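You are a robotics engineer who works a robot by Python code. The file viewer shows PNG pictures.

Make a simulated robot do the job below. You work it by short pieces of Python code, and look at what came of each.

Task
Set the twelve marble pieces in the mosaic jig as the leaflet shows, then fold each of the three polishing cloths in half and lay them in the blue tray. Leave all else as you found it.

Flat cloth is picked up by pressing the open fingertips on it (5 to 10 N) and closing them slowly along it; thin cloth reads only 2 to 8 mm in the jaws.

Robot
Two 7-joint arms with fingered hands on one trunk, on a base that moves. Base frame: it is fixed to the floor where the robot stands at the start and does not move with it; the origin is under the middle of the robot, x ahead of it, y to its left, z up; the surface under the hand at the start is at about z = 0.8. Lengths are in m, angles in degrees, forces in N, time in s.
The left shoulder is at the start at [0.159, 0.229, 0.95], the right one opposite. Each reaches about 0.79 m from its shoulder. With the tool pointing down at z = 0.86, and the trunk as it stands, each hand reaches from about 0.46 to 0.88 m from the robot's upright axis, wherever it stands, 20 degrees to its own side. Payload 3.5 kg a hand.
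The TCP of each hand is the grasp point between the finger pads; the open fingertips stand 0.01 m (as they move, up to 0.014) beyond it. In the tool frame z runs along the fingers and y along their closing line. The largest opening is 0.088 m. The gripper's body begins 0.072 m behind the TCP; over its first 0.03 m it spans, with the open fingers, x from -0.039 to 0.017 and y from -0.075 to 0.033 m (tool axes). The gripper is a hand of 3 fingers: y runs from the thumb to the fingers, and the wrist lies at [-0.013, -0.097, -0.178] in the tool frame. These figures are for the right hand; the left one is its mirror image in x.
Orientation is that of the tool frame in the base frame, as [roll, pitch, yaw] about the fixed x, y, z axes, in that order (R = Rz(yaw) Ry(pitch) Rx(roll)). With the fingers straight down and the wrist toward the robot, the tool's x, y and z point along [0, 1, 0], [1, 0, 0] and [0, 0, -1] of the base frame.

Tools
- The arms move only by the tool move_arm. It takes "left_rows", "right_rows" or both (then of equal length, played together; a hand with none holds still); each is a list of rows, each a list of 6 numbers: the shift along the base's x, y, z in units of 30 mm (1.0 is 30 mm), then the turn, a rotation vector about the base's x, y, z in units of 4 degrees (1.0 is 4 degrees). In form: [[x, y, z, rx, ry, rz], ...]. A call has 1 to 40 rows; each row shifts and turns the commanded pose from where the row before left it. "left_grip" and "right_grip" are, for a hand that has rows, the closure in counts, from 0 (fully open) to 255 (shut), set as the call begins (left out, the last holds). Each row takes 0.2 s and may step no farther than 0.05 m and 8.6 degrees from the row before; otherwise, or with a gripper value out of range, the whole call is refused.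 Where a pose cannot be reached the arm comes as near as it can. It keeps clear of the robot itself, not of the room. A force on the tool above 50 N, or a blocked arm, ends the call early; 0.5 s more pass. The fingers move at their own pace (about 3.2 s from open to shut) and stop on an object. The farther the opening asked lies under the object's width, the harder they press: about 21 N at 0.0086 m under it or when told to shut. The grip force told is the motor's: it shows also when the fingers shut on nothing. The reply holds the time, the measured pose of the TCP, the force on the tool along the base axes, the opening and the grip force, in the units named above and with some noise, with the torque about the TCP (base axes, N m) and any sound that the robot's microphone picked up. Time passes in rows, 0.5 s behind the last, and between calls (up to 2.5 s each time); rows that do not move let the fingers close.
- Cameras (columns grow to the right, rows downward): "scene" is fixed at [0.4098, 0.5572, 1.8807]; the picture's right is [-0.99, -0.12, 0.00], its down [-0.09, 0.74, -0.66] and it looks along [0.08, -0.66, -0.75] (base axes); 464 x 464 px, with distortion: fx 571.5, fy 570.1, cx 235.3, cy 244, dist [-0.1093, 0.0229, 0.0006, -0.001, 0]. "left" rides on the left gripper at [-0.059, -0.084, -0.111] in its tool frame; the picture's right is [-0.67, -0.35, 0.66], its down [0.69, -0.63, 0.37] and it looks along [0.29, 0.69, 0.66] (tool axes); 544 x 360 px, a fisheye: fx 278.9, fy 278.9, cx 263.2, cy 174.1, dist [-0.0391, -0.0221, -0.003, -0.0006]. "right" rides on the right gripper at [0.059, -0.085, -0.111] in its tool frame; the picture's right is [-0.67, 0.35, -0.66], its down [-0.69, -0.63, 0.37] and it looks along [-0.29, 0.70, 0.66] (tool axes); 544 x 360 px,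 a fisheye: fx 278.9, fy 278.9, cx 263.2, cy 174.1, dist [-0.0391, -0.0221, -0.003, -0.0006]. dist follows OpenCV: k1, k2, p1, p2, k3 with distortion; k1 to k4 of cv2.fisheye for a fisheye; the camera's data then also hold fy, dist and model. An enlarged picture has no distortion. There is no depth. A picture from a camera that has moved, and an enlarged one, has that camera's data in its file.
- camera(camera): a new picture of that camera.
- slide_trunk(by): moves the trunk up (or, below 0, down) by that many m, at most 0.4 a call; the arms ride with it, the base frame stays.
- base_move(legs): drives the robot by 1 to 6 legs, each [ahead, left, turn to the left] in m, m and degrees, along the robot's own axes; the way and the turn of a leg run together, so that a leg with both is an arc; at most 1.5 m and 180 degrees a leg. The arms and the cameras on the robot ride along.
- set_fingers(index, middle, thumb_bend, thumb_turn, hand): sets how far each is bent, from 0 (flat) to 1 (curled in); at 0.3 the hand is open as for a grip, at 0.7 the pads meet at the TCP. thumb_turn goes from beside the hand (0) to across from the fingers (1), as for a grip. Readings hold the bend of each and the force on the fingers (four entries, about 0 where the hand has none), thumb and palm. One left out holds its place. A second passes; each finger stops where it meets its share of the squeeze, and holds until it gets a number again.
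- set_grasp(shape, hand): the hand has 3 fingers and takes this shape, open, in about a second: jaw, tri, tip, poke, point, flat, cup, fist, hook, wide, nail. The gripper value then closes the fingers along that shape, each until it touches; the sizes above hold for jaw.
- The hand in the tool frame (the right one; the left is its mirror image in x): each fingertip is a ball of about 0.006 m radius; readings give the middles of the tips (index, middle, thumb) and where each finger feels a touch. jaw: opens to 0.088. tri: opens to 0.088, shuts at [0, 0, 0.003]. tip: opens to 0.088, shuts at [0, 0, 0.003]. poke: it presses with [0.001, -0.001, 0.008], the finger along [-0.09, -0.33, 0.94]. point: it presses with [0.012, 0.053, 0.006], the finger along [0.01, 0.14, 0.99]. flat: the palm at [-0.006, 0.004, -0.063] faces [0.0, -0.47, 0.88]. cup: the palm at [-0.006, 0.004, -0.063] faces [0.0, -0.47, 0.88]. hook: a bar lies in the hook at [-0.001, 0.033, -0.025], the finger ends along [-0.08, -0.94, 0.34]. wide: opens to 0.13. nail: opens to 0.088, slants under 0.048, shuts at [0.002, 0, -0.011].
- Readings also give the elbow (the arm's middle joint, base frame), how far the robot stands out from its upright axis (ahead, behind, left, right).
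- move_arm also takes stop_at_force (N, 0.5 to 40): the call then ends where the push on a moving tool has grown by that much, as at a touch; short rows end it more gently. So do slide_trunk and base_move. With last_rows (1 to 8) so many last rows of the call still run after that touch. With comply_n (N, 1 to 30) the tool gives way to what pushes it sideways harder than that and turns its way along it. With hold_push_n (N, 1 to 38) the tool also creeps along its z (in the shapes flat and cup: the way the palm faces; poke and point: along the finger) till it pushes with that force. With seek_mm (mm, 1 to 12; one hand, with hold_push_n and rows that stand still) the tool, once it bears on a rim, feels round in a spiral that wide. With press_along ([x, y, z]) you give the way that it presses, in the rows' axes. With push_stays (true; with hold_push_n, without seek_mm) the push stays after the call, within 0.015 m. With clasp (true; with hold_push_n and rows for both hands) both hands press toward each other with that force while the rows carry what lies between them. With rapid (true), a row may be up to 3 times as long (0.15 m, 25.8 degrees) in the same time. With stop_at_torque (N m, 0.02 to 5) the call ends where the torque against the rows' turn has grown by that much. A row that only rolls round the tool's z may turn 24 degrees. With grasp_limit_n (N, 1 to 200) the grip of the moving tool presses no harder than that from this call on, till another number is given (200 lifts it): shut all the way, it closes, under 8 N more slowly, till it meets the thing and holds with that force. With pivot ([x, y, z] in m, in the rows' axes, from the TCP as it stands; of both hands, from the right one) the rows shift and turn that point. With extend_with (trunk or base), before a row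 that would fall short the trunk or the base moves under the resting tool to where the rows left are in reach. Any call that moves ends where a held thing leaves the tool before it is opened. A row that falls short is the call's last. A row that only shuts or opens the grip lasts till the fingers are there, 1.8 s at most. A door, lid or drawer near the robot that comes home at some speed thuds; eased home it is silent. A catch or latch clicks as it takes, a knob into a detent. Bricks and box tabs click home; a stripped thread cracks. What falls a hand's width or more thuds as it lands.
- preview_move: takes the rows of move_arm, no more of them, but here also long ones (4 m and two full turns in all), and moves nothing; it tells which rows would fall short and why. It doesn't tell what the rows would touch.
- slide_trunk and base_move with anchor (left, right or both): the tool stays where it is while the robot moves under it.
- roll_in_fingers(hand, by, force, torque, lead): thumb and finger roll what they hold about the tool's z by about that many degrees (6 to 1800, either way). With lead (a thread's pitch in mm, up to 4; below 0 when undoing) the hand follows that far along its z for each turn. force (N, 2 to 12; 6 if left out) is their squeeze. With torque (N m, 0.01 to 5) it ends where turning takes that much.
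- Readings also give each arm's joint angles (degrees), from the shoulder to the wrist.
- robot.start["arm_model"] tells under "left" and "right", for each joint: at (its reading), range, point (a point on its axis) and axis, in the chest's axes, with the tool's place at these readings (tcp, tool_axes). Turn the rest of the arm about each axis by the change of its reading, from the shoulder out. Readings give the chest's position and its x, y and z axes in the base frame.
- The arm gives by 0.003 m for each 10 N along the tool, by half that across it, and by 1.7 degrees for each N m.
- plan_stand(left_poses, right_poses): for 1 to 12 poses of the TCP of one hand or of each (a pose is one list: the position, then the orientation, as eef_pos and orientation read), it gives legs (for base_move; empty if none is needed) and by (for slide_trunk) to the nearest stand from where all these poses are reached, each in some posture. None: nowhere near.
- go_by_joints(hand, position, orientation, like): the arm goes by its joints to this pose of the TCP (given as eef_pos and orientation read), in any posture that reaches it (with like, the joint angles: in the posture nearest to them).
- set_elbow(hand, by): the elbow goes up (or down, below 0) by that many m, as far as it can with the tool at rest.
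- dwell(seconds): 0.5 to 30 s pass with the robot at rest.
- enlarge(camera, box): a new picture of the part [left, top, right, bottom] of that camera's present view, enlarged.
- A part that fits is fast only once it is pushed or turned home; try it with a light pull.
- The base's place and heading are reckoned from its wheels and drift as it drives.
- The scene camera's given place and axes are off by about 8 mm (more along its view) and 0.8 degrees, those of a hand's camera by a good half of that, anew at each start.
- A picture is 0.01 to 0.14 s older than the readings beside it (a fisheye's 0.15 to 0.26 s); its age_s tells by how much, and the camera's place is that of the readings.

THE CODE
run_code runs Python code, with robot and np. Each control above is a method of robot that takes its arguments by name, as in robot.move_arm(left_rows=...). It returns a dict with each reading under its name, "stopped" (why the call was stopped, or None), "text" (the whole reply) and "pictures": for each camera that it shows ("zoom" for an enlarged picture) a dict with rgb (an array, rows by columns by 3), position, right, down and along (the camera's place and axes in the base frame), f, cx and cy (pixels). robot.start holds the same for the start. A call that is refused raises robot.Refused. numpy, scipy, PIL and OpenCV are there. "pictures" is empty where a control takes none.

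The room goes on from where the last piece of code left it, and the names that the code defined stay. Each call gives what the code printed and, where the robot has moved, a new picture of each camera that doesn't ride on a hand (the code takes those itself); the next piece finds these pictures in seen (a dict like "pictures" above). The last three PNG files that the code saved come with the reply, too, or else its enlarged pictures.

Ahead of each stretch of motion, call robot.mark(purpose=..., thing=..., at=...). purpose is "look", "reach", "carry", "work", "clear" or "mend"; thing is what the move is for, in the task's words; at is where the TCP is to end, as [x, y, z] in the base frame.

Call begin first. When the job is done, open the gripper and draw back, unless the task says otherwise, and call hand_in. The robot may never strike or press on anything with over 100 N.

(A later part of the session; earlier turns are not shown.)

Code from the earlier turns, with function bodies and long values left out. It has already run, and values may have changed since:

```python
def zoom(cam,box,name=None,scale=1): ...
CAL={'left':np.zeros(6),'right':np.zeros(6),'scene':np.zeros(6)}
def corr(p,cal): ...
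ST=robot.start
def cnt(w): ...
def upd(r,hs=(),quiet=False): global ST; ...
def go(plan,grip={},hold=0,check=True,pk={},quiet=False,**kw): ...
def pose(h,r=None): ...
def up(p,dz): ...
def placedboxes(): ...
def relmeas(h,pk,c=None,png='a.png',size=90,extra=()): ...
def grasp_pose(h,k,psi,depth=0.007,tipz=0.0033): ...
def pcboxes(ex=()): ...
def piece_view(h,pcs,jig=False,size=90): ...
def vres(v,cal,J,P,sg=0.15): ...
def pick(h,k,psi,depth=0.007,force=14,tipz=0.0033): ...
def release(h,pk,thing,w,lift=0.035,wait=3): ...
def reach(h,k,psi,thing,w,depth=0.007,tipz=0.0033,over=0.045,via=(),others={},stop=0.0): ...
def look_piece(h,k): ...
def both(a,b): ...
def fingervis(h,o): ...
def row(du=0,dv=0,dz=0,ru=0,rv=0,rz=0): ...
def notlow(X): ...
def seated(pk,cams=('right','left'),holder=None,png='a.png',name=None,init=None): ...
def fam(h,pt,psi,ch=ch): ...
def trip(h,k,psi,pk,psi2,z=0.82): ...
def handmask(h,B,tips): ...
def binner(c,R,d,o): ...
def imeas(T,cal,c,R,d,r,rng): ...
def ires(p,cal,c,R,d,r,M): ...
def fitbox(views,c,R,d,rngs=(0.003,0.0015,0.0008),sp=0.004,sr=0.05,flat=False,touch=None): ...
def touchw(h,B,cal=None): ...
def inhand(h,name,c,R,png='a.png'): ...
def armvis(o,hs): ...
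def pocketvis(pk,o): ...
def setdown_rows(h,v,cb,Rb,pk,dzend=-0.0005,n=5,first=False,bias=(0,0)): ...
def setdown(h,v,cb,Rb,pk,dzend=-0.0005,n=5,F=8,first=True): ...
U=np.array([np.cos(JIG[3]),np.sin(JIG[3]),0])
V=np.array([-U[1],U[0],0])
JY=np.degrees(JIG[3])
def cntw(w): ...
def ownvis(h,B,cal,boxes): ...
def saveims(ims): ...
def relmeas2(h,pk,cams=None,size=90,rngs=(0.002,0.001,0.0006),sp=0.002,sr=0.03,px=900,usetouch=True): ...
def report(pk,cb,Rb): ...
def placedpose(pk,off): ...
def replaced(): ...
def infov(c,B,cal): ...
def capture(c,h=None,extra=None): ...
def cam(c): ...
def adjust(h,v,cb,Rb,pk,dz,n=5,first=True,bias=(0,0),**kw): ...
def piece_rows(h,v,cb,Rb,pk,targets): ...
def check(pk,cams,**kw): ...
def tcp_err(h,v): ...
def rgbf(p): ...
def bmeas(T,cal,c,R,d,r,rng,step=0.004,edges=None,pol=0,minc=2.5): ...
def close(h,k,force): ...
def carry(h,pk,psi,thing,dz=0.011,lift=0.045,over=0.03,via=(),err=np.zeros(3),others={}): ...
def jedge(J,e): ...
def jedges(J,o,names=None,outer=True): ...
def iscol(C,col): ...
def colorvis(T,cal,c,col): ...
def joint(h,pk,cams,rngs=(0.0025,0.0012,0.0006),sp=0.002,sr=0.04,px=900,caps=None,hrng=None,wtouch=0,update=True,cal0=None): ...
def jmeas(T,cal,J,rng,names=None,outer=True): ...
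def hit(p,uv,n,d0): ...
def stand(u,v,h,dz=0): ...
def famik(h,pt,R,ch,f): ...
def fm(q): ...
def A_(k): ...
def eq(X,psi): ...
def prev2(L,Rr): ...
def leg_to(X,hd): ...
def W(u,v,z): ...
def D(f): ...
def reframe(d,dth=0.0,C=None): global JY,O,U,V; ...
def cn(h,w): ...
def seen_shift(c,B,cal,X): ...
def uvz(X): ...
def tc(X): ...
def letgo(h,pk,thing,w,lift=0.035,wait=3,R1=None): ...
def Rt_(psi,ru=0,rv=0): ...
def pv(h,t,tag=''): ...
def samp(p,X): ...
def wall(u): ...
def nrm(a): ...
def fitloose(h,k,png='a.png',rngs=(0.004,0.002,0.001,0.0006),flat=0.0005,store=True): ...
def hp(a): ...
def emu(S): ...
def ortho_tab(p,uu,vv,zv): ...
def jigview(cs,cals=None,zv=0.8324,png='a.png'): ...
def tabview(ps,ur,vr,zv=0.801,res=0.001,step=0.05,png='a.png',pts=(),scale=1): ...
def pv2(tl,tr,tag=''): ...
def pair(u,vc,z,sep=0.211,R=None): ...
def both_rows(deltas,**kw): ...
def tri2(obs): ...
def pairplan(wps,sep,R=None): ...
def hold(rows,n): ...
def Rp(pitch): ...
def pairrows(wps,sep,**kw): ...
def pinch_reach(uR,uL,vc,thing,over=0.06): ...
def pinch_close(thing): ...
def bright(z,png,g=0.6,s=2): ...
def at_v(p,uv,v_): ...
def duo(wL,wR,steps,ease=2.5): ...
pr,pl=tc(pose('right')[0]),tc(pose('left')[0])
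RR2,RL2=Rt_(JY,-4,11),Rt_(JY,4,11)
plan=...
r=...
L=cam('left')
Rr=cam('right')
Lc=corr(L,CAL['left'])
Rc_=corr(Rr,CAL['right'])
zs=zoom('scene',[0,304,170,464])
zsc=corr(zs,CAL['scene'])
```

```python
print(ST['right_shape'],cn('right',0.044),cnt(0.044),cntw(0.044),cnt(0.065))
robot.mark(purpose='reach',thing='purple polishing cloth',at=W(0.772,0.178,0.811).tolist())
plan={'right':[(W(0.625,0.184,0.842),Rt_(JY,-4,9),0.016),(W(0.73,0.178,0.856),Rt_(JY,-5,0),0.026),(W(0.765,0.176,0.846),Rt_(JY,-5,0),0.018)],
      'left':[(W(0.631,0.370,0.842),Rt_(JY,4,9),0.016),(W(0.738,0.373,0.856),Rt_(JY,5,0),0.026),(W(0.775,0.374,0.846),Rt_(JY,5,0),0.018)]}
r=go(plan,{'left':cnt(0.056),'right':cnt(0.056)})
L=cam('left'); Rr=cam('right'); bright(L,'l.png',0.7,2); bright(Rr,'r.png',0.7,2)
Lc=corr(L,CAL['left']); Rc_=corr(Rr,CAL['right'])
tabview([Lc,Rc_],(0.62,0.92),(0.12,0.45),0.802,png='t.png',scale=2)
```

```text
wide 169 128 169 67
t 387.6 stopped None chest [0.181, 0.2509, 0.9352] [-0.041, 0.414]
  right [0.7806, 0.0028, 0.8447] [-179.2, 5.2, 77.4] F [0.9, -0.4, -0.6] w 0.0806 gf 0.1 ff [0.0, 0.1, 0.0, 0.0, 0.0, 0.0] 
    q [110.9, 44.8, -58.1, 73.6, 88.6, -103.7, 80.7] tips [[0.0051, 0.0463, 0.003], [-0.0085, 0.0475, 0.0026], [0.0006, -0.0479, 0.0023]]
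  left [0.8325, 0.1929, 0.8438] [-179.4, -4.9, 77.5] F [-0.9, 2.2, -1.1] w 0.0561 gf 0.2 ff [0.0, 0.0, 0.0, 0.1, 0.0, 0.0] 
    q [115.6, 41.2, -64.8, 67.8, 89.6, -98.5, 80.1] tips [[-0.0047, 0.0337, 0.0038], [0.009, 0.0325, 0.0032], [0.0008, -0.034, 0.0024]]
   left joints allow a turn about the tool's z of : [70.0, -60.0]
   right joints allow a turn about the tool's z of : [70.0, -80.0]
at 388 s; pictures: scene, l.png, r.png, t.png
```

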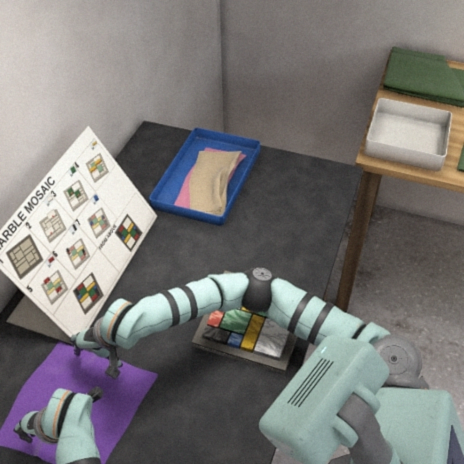

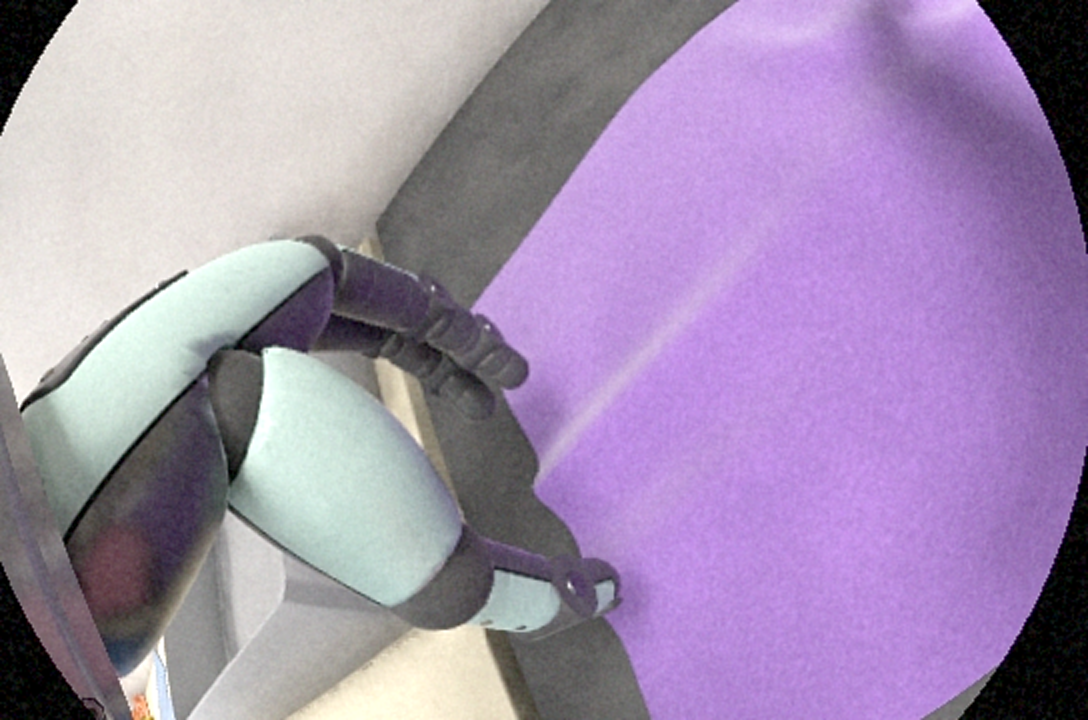

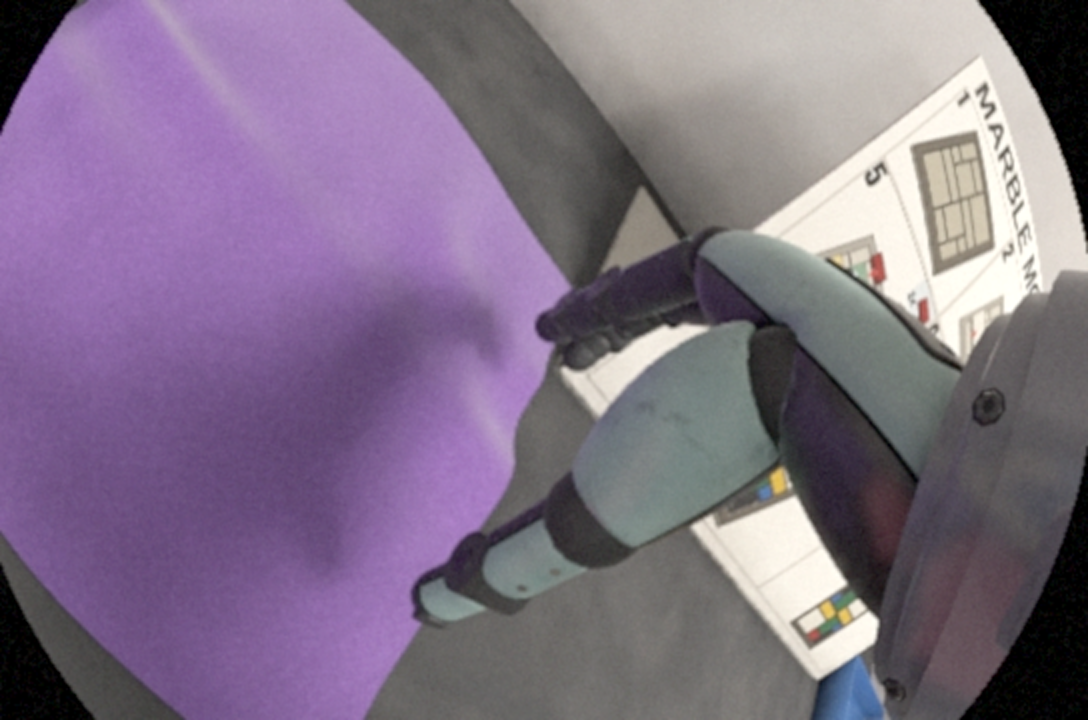

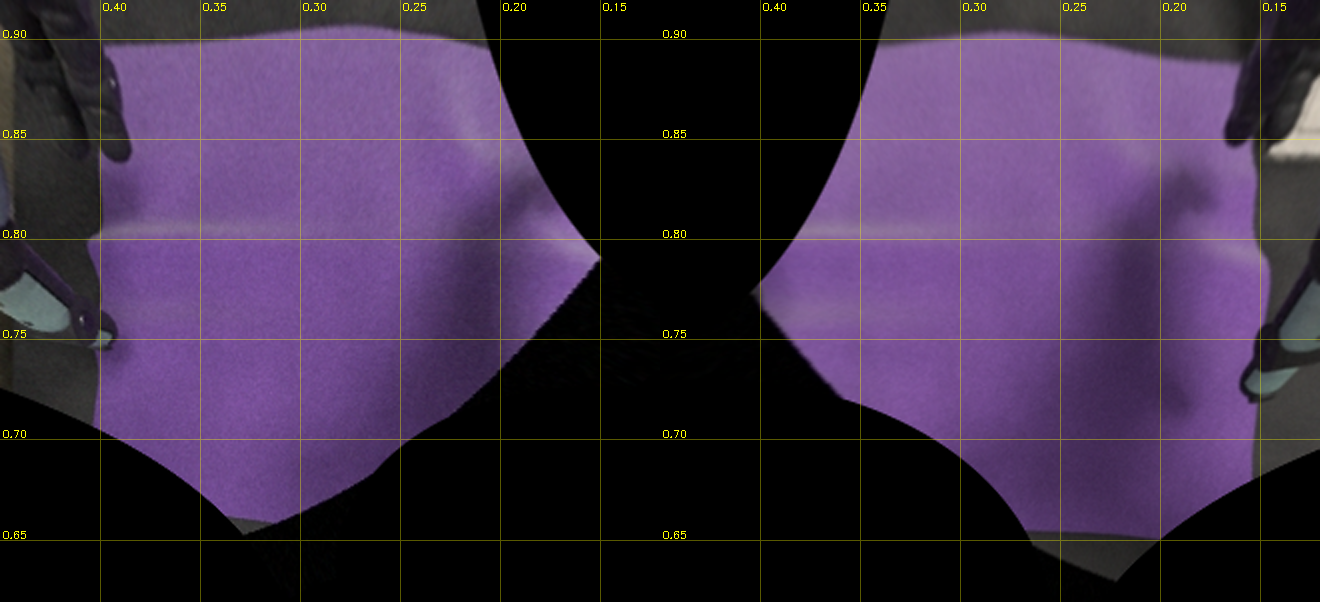

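```python
PR,PL=W(0.7785,0.179,0.8135),W(0.790,0.374,0.8135); RR,RL=Rt_(JY,-5,0),Rt_(JY,5,0)
plan={'right':[(up(PR,0.014),RR,0.008),(PR,RR,0.006)],'left':[(up(PL,0.014),RL,0.008),(PL,RL,0.006)]}
r=go(plan,{'left':cnt(0.045),'right':cntw(0.045)})
Z=[[0]*6]*4
r=upd(robot.move_arm(left_rows=Z,right_rows=Z,hold_push_n=7),['left','right'])
print(tc(pose('left')[0]),tc(pose('right')[0]))
if r['stopped'] is None and max(r['left_grip_width'],r['right_grip_width'])<0.052:
    robot.mark(purpose='work',thing='purple polishing cloth: pinch its middle line',at=pose('right')[0].tolist())
    r=upd(robot.move_arm(left_rows=Z[:3],right_rows=Z[:3],left_grip=cnt(0.029),right_grip=cntw(0.029),hold_push_n=7),['left','right'])
L=cam('left'); Rr=cam('right'); bright(L,'l.png',0.7,2); bright(Rr,'r.png',0.7,2)
Lc=corr(L,CAL['left']); Rc_=corr(Rr,CAL['right'])
tabview([Lc,Rc_],(0.62,0.92),(0.12,0.45),0.802,png='t.png',scale=2)
```

```text
t 389.6 stopped None chest [0.1811, 0.2509, 0.9352] [-0.041, 0.414]
  right [0.7932, 0.0018, 0.8132] [179.8, 4.8, 77.8] F [1.7, -2.7, -1.7] w 0.0442 gf 0.1 ff [0.0, 0.0, 0.0, 0.0, 0.0, 0.0] 
    q [107.8, 43.3, -58.4, 71.8, 83.1, -97.9, 78.0] tips [[0.0055, 0.0282, 0.0031], [-0.0088, 0.028, 0.0034], [0.0004, -0.0292, 0.0019]]
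  left [0.8485, 0.1907, 0.8127] [179.8, -5.3, 77.2] F [0.8, 1.5, 0.4] w 0.0447 gf 0.1 ff [0.1, 0.1, 0.0, 0.0, 0.0, 0.0] 
    q [112.8, 39.1, -65.3, 64.3, 84.3, -92.9, 76.5] tips [[-0.0053, 0.0279, 0.0026], [0.0087, 0.0285, 0.003], [0.0007, -0.029, 0.002]]
   left joints allow a turn about the tool's z of : [60.0, -50.0]
   right joints allow a turn about the tool's z of : [60.0, -70.0]
t 390.9 stopped None chest [0.1782, 0.2516, 0.9358] [-0.041, 0.414]
  left [0.8481, 0.191, 0.8108] [179.6, -5.2, 77.3] F [0.9, 1.9, 9.2] w 0.0447 gf 0.0 ff [0.0, 0.1, 0.0, 0.0, 0.1, 0.0] 
    q [112.4, 38.8, -65.3, 63.7, 83.7, -92.2, 76.1] tips [[-0.0058, 0.0293, 0.0025], [0.0087, 0.0285, 0.003], [0.0007, -0.029, 0.002]]
  right [0.7927, 0.0019, 0.8101] [179.5, 4.7, 77.8] F [2.2, -2.7, 9.9] w 0.0448 gf 0.1 ff [0.0, 0.0, 0.1, 0.0, 0.0, 0.0] 
    q [107.1, 43.0, -58.4, 71.5, 82.2, -96.8, 77.5] tips [[0.0056, 0.0281, 0.0033], [-0.0087, 0.029, 0.003], [0.0001, -0.0284, 0.0021]]
   left_mean force : [1.28, 1.68, 5.18]
   right_mean force : [1.48, -2.57, 5.81]
   left joints allow a turn about the tool's z of : [70.0, -50.0]
   right joints allow a turn about the tool's z of : [70.0, -70.0]
[0.78962385 0.3748407  0.81095709] [0.77720805 0.17851855 0.81008307]
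t 392.6 stopped stopped in row 3 (left hand): the held thing left the tool; the commanded pose is now the measured one chest [0.1798, 0.2513, 0.9353] [-0.04, 0.414]
  left [0.8488, 0.1912, 0.8116] [179.4, -5.2, 77.3] F [-0.1, 1.8, 1.0] w 0.0249 gf 0.1 ff [0.0, 0.0, 0.0, 0.1, 0.0, 0.0] 
    q [112.5, 39.2, -65.2, 64.4, 83.7, -92.4, 76.5] tips [[-0.0056, 0.0196, 0.0039], [0.0083, 0.0201, 0.0025], [-0.0004, -0.0202, 0.0027]]
  right [0.7937, 0.0016, 0.811] [179.6, 4.7, 77.8] F [-0.4, -0.9, 1.4] w 0.0267 gf 0.0 ff [0.0, 0.1, 0.1, 0.0, 0.0, 0.0] 
    q [107.4, 43.1, -58.3, 71.6, 82.4, -97.1, 77.6] tips [[0.0053, 0.0199, 0.0039], [-0.009, 0.0207, 0.0028], [0.0, -0.0231, 0.0026]]
   left_mean force : [3.87, 0.28, 5.73]
   right_mean force : [5.97, -0.94, 7.36]
   left joints allow a turn about the tool's z of : [70.0, -50.0]
   right joints allow a turn about the tool's z of : [60.0, -70.0]
   stopped in row 3 (left hand) : the held thing left the tool; the commanded pose is now the measured one
at 393 s; pictures: scene, l.png, r.png, t.png
```

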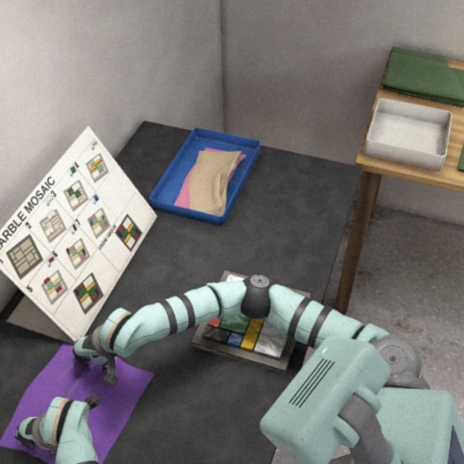

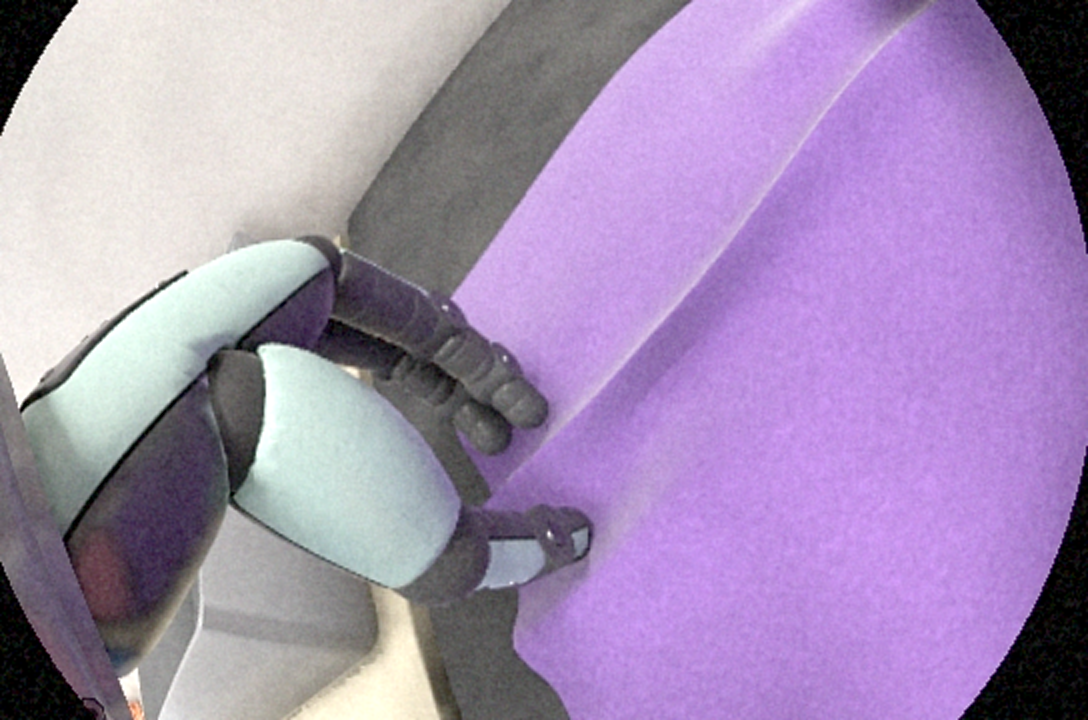

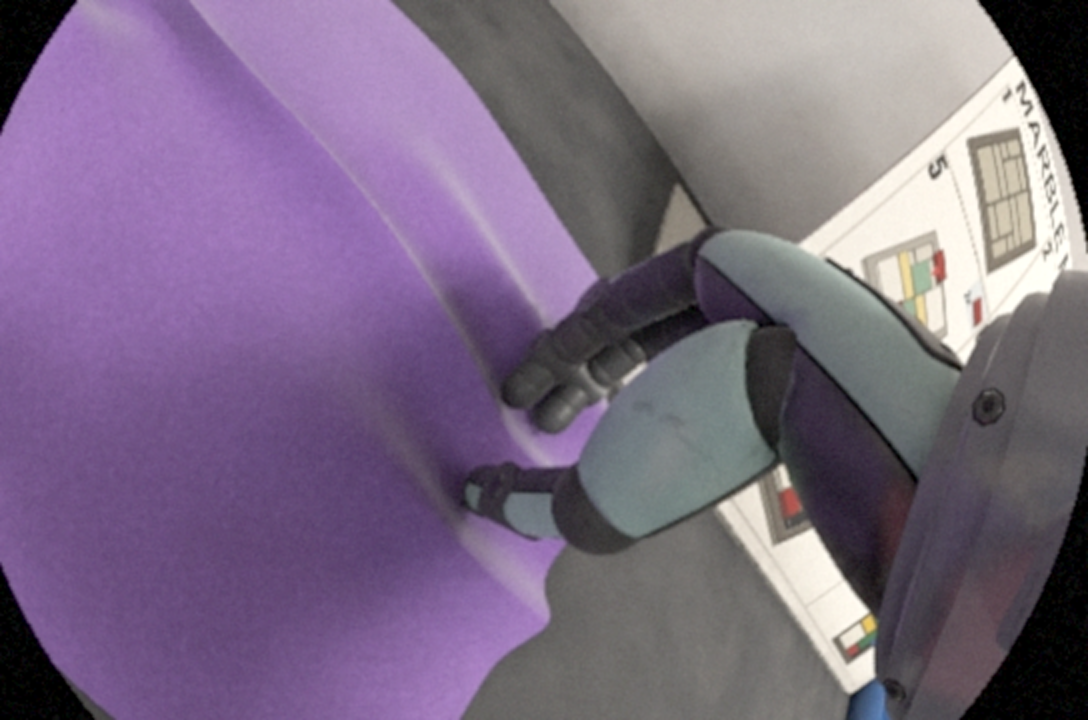

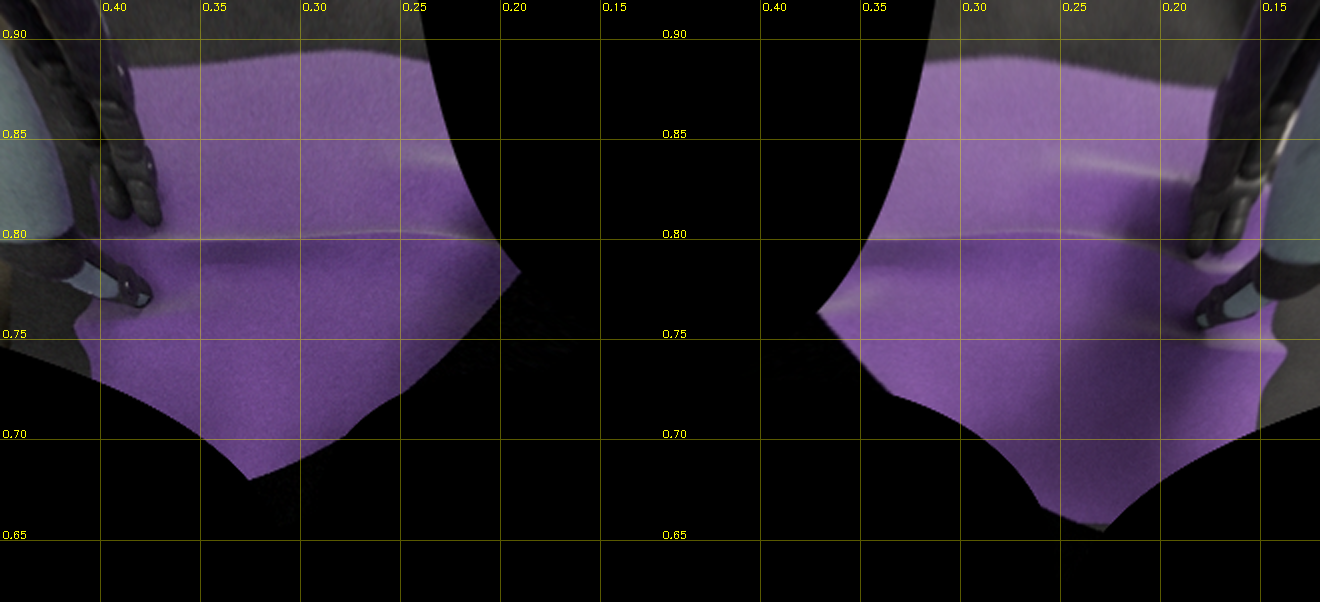

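```python
zl=zoom('left',[390,0,500,110]); bright(zl,'zl.png',0.9,1.6)
zr=zoom('right',[30,0,130,100]); bright(zr,'zr.png',0.9,1.6)
zs2=zoom('scene',[14,424,54,464]); bright(zs2,'zs.png',0.8,1.8)
```

```text
at 393 s; pictures: zl.png, zr.png, zs.png
```

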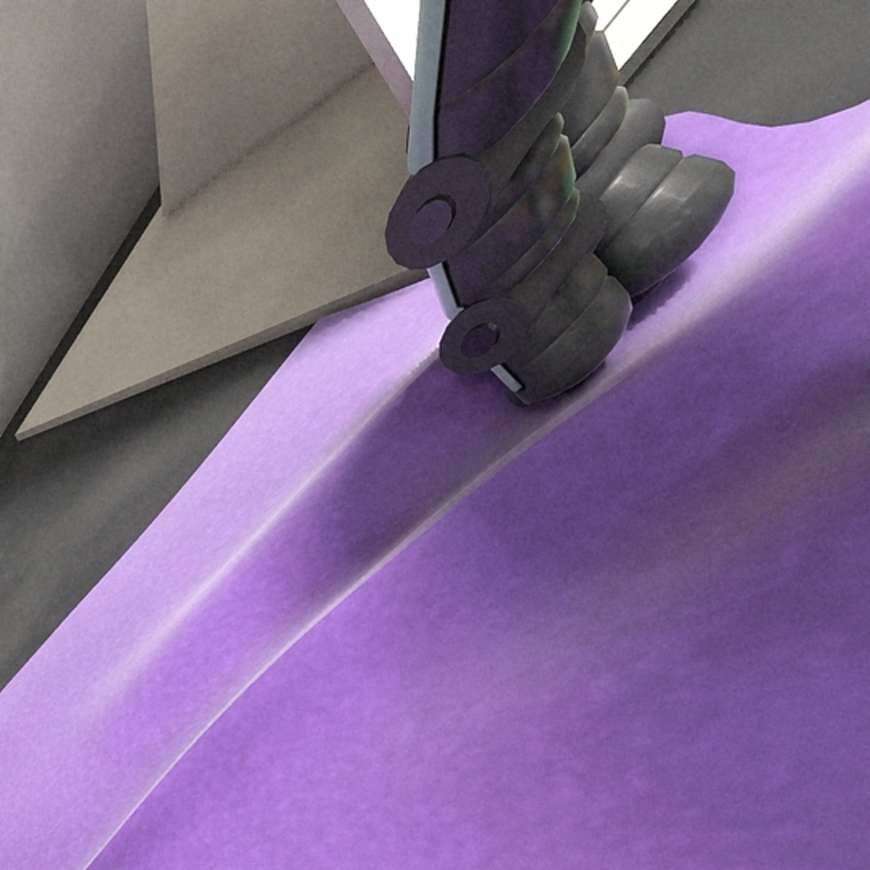

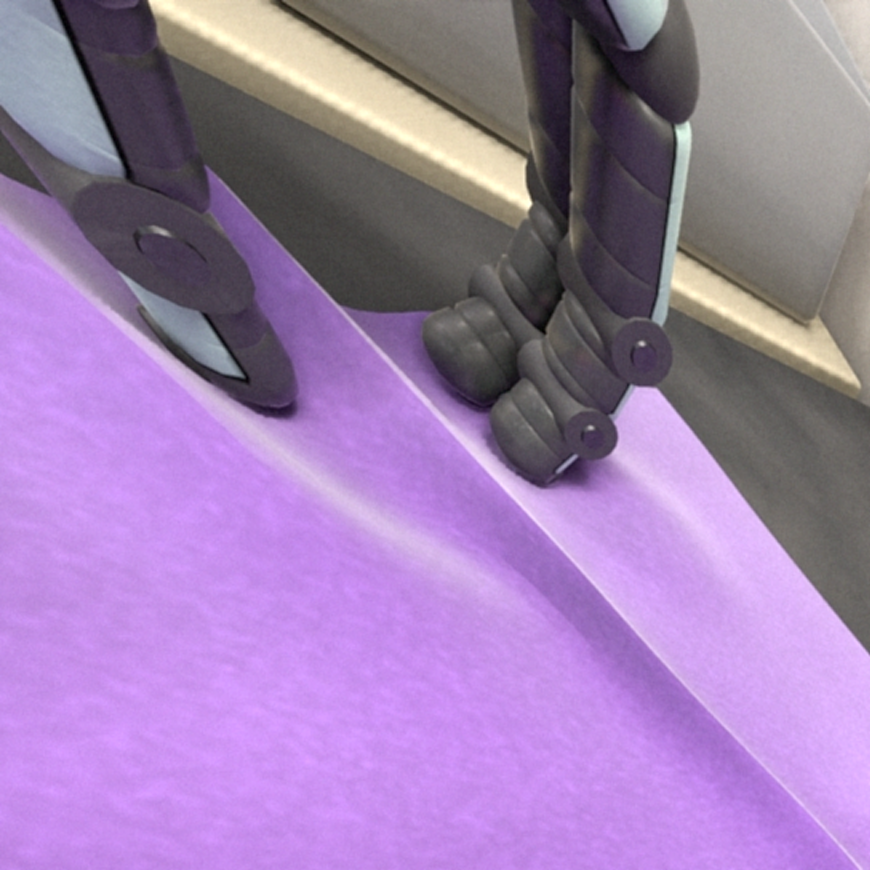

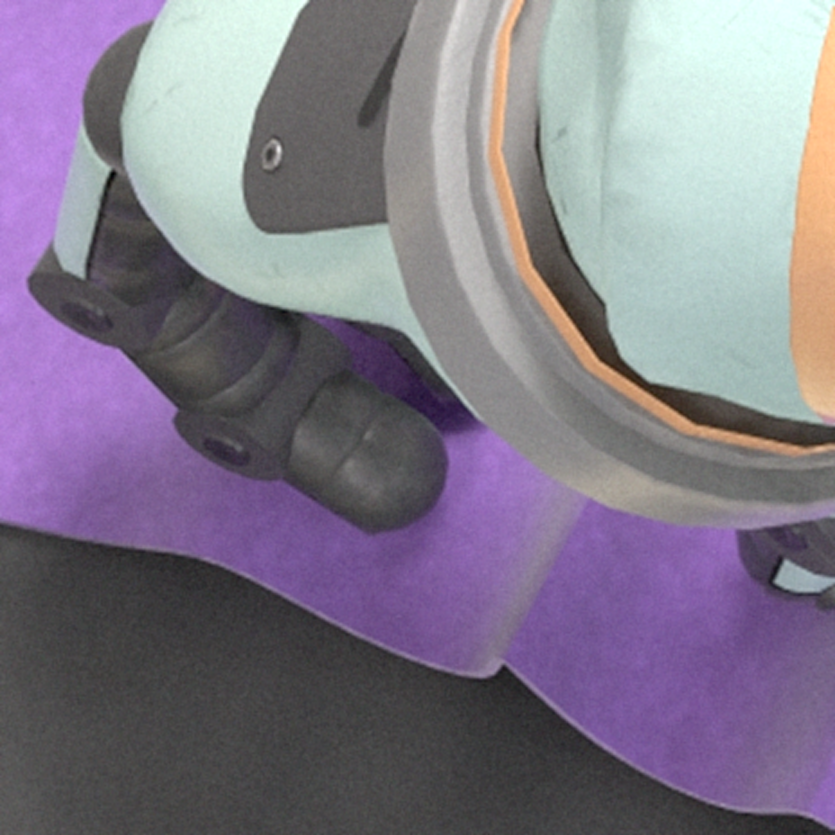

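```python
rl=[row(0,0,0,0,-1.0,0),row(0,0,0,0,-1.0,0)]+[[0]*6]*3
rr=[row(0,0,0,0,-1.4,0),row(0,0,0,0,-1.4,0)]+[[0]*6]*3
r=upd(robot.move_arm(left_rows=rl,right_rows=rr,hold_push_n=8),['left','right'])
Z=[[0]*6]*3
r=upd(robot.move_arm(left_rows=Z,right_rows=Z,left_grip=cnt(0.016),right_grip=cntw(0.016),hold_push_n=8),['left','right'])
zl=zoom('left',[390,0,500,110]); bright(zl,'zl.png',0.9,1.6)
zr=zoom('right',[190,140,340,290]); bright(zr,'zr.png',0.9,1.6)
zl2=zoom('left',[200,150,340,290]); bright(zl2,'zl2.png',0.9,1.6)
```

```text
t 394.3 stopped None chest [0.1772, 0.2518, 0.9358] [-0.04, 0.414]
  left [0.8475, 0.1913, 0.8118] [177.8, -5.2, 77.4] F [-2.2, 1.6, 9.7] w 0.0288 gf 0.1 ff [0.0, 0.0, 0.0, 0.0, 0.1, 0.0] 
    q [111.9, 39.7, -65.5, 66.0, 81.8, -91.3, 77.4] tips [[-0.0055, 0.0208, 0.0047], [0.0083, 0.0201, 0.0025], [-0.0002, -0.0216, 0.003]]
  right [0.7919, 0.0021, 0.8113] [176.9, 4.6, 77.8] F [0.5, -2.3, 10.0] w 0.0302 gf 0.1 ff [0.0, 0.0, 0.1, 0.0, 0.1, 0.0] 
    q [106.2, 44.1, -58.5, 74.5, 79.4, -95.4, 78.9] tips [[0.005, 0.0214, 0.0034], [-0.0093, 0.0201, 0.0026], [-0.0001, -0.0211, 0.0015]]
   left_mean force : [-2.12, 1.23, 9.82]
   right_mean force : [0.5, -1.67, 9.55]
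   left joints allow a turn about the tool's z of : [70.0, -50.0]
   right joints allow a turn about the tool's z of : [70.0, -80.0]
t 396.8 stopped None chest [0.1781, 0.2519, 0.9357] [-0.04, 0.414]
  left [0.849, 0.1916, 0.8099] [177.2, -5.1, 77.4] F [0.4, 0.7, 10.4] w 0.0104 gf 0.3 ff [0.0, 0.0, 0.1, 0.0, 0.0, 0.1] 
    q [111.6, 39.9, -65.5, 66.6, 80.9, -90.8, 77.8] tips [[-0.0056, 0.0061, 0.0024], [0.0092, 0.0106, 0.0028], [-0.0001, -0.0076, 0.0017]]
  right [0.7935, 0.0022, 0.8096] [176.5, 4.5, 77.7] F [5.1, 0.8, 10.4] w 0.0069 gf 0.5 ff [0.0, 0.1, 0.0, 0.0, 0.2, 0.1] 
    q [106.0, 44.2, -58.5, 74.9, 78.7, -94.8, 79.1] tips [[0.0046, 0.0058, 0.0028], [-0.0088, 0.0072, 0.0034], [0.0001, -0.007, 0.0007]]
   left_mean force : [0.73, 0.44, 9.66]
   right_mean force : [4.73, 0.99, 9.72]
   left joints allow a turn about the tool's z of : [70.0, -60.0]
   right joints allow a turn about the tool's z of : [70.0, -80.0]
at 397 s; pictures: scene, zl.png, zr.png, zl2.png
```

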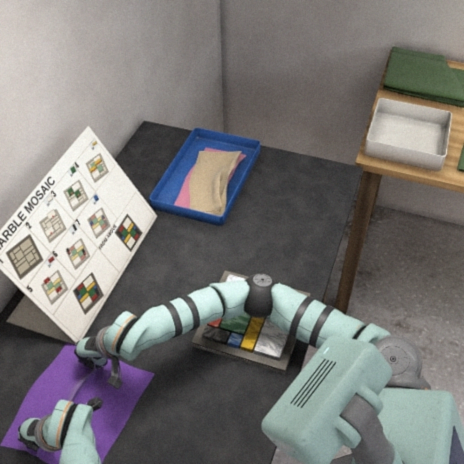

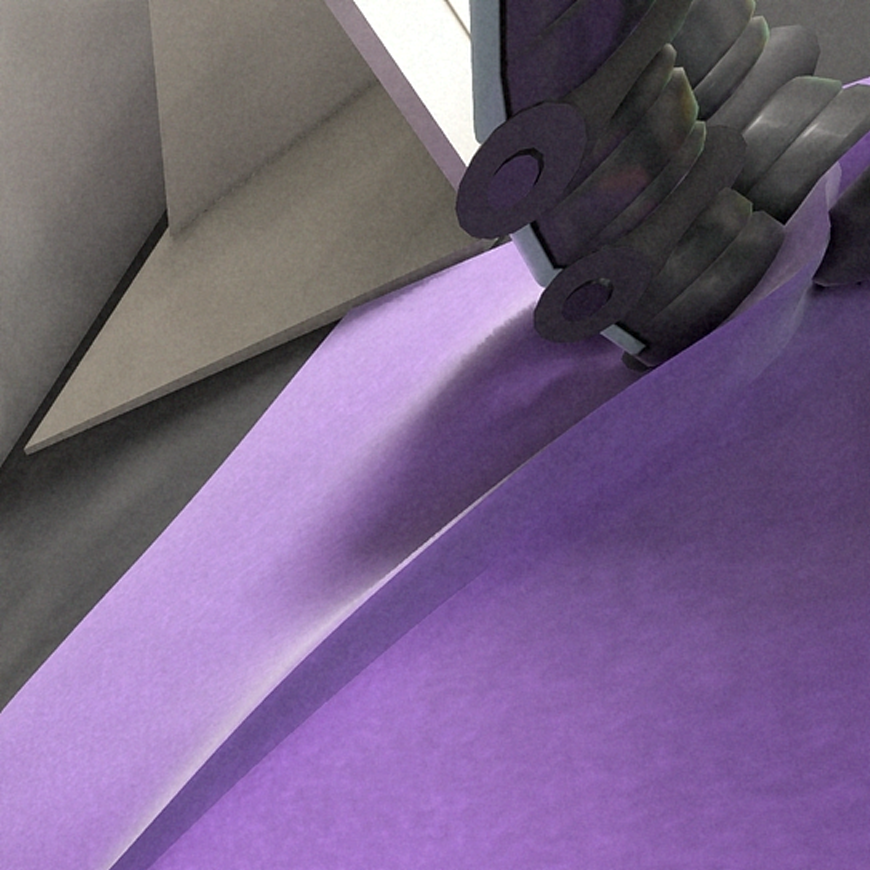

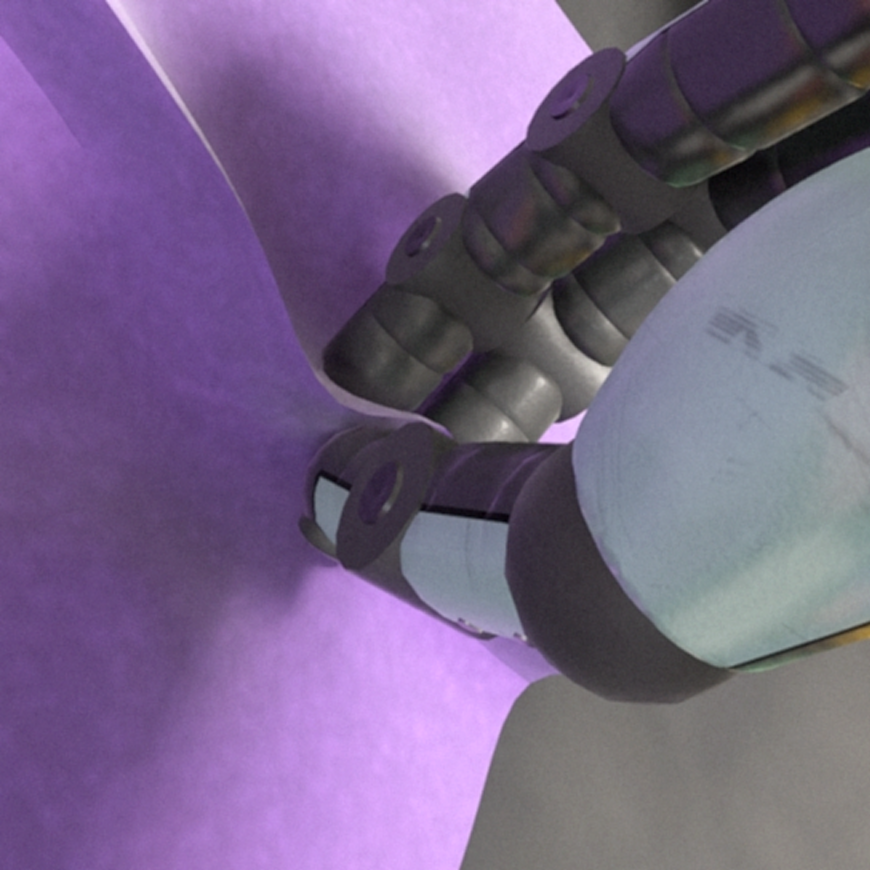

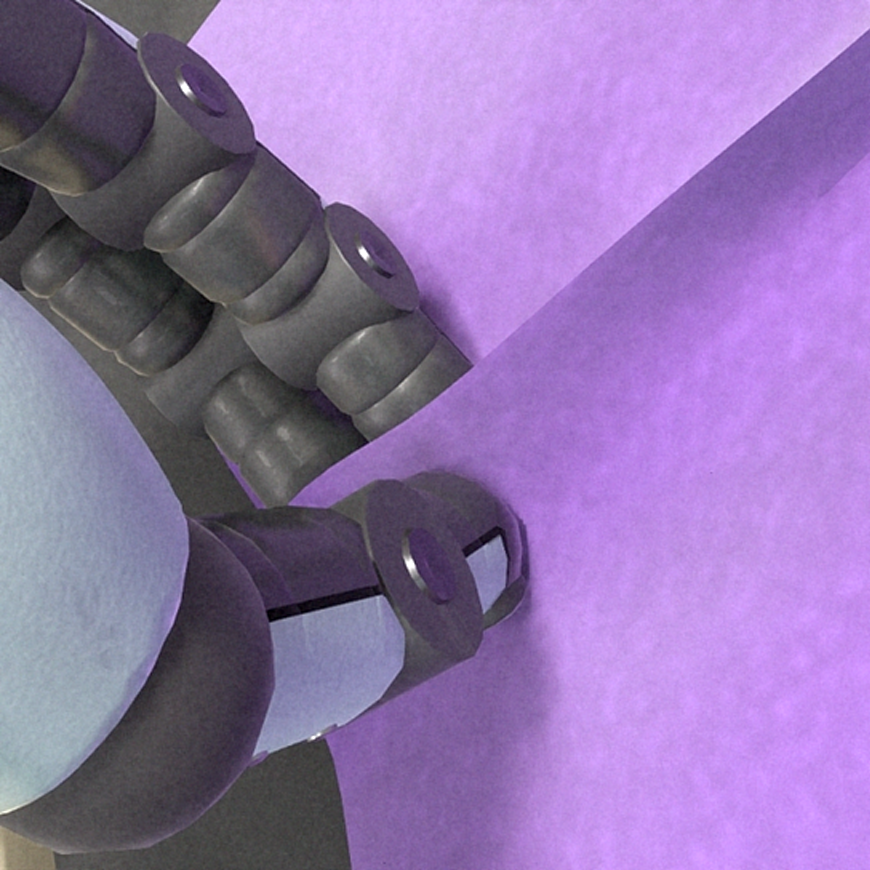

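```python
Z=[[0]*6]*4
r=upd(robot.move_arm(left_rows=Z,right_rows=Z,left_grip=255,right_grip=255,grasp_limit_n=15),['left','right'])
zl=zoom('left',[410,0,510,100]); bright(zl,'zl.png',0.9,1.6)
zr=zoom('right',[190,140,340,290]); bright(zr,'zr.png',0.9,1.6)
zl2=zoom('left',[200,150,340,290]); bright(zl2,'zl2.png',0.9,1.6)
```

```text
t 398.3 stopped None chest [0.1782, 0.2519, 0.9357] [-0.04, 0.414]
  left [0.8488, 0.1915, 0.8098] [177.2, -5.1, 77.4] F [0.7, 0.3, 9.3] w 0.0074 gf 15.3 ff [0.0, 0.0, 0.1, 0.0, 0.0, 0.1] 
    q [111.6, 40.0, -65.5, 66.7, 80.9, -90.8, 77.8] tips [[-0.0052, 0.0054, 0.0022], [0.0107, 0.0075, 0.0021], [-0.0012, -0.0066, -0.0004]]
  right [0.7939, 0.0028, 0.81] [176.4, 4.4, 77.8] F [6.1, 1.7, 10.5] w 0.0021 gf 15.2 ff [0.1, 0.1, 0.1, 0.1, 0.0, 0.0] 
    q [106.0, 44.2, -58.4, 74.9, 78.6, -94.8, 79.1] tips [[0.0041, 0.0048, 0.0032], [-0.0105, 0.0031, 0.0032], [-0.0014, -0.0054, 0.0007]]
   left_mean force : [-0.23, 0.36, 9.14]
   right_mean force : [5.58, 0.93, 10.45]
   left joints allow a turn about the tool's z of : [70.0, -60.0]
   right joints allow a turn about the tool's z of : [70.0, -80.0]
at 398 s; pictures: scene, zl.png, zr.png, zl2.png
```

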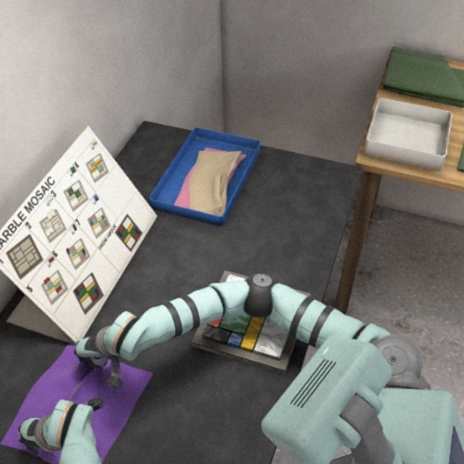

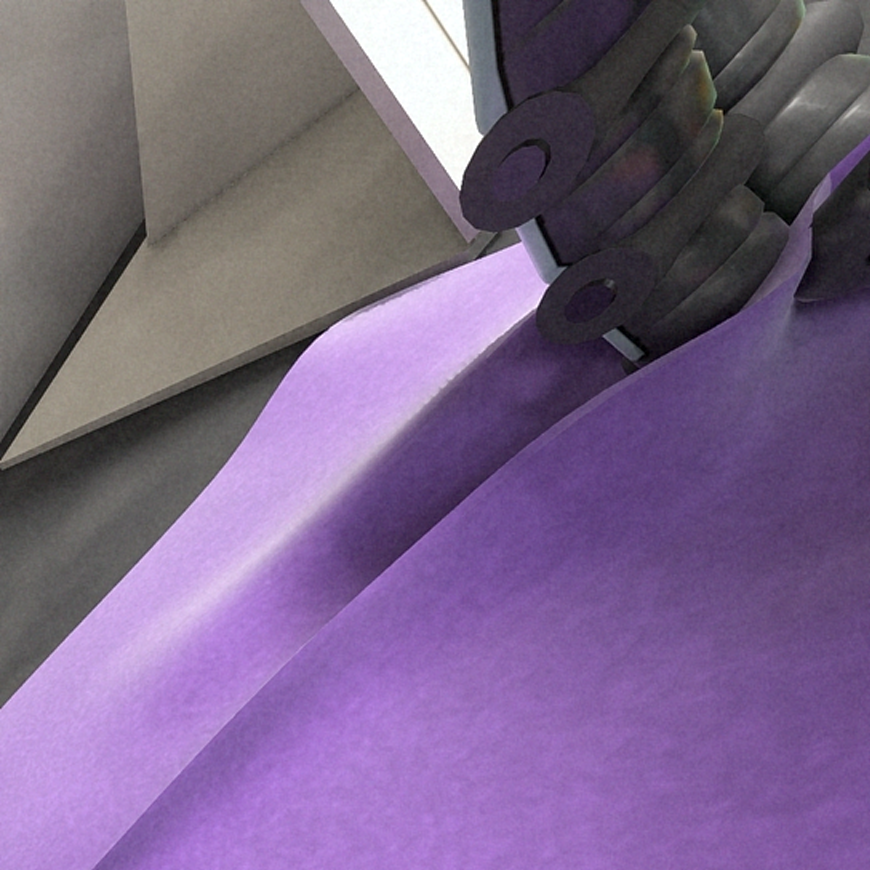

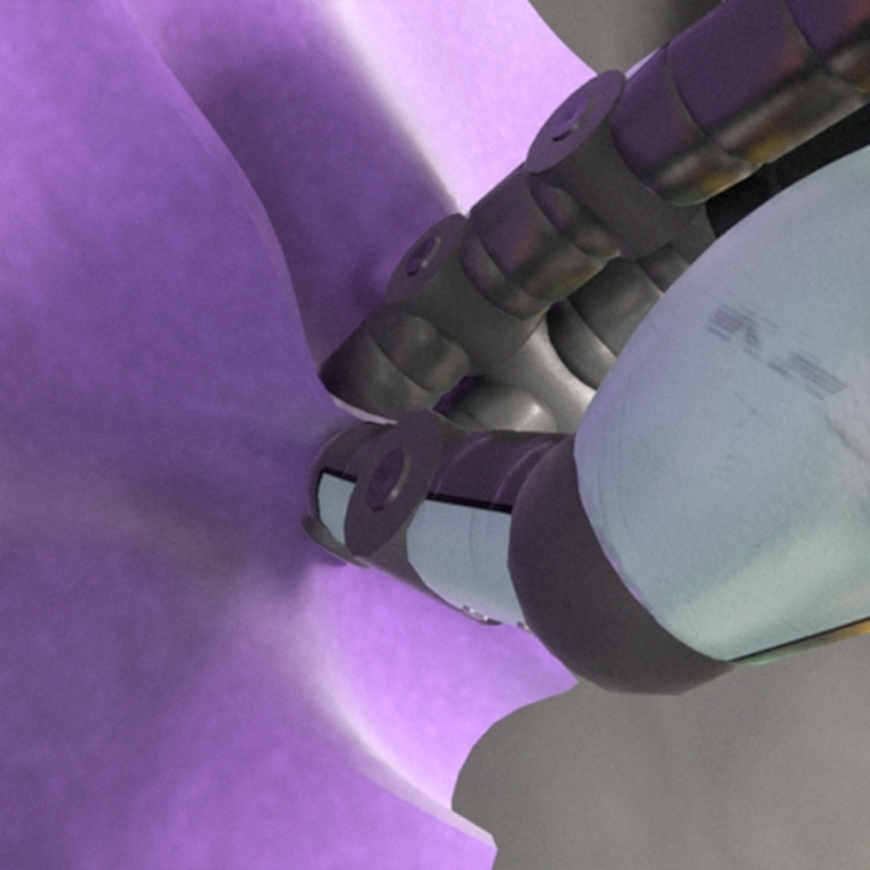

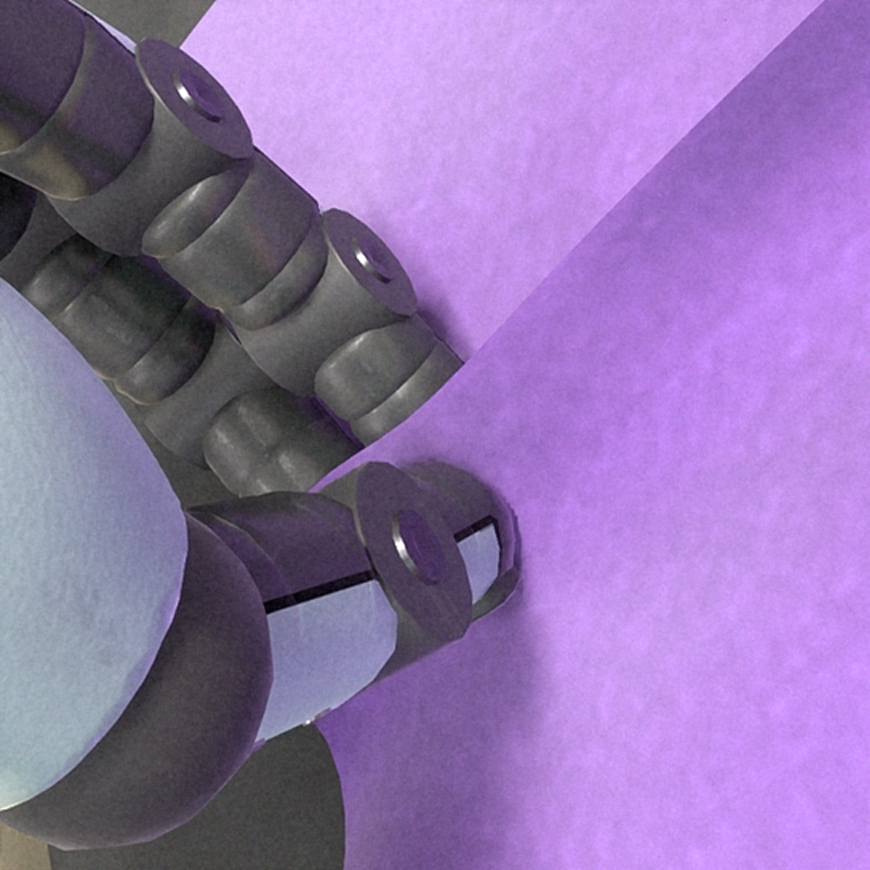

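```python
robot.mark(purpose='work',thing='purple polishing cloth: lift its middle line so the halves hang together',at=W(0.775,0.179,0.862).tolist())
dz=[2,3,4,7,10,12,11,6]
r=upd(robot.move_arm(left_rows=[row(-d*8/55,0,d) for d in dz],right_rows=[row(-d*3/55,0,d) for d in dz]),['left','right'])
print(tc(pose('left')[0]),tc(pose('right')[0]))
L=cam('left'); Rr=cam('right'); bright(L,'l.png',0.7,2); bright(Rr,'r.png',0.7,2)
zs=zoom('scene',[0,304,170,464]); bright(zs,'zs.png',0.8,2)
```

```text
t 401.3 stopped None chest [0.181, 0.2509, 0.9352] [-0.04, 0.414]
  left [0.8413, 0.1924, 0.8589] [177.5, -5.3, 77.4] F [-0.4, 1.7, -0.9] w 0.0048 gf 15.1 ff [0.1, 0.0, 0.0, 0.0, 0.0, 0.1] 
    q [116.0, 41.2, -63.5, 67.6, 86.5, -97.7, 78.8] tips [[-0.007, 0.0039, 0.003], [0.0087, 0.0064, 0.0031], [-0.0005, -0.0052, 0.0015]]
  right [0.7909, 0.001, 0.8586] [176.7, 4.7, 77.6] F [1.4, -0.2, -0.8] w 0.0 gf 14.8 ff [0.1, 0.0, 0.0, 0.1, 0.1, 0.0] 
    q [110.8, 45.0, -56.6, 74.0, 84.4, -101.0, 79.2] tips [[0.0095, 0.0006, 0.0032], [-0.0097, 0.0019, 0.0033], [0.0, -0.0045, 0.0009]]
   left joints allow a turn about the tool's z of : [70.0, -60.0]
   right joints allow a turn about the tool's z of : [70.0, -80.0]
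[0.78267881 0.37482463 0.85905196] [0.77570024 0.1771934  0.85854747]
at 402 s; pictures: scene, l.png, r.png, zs.png
```

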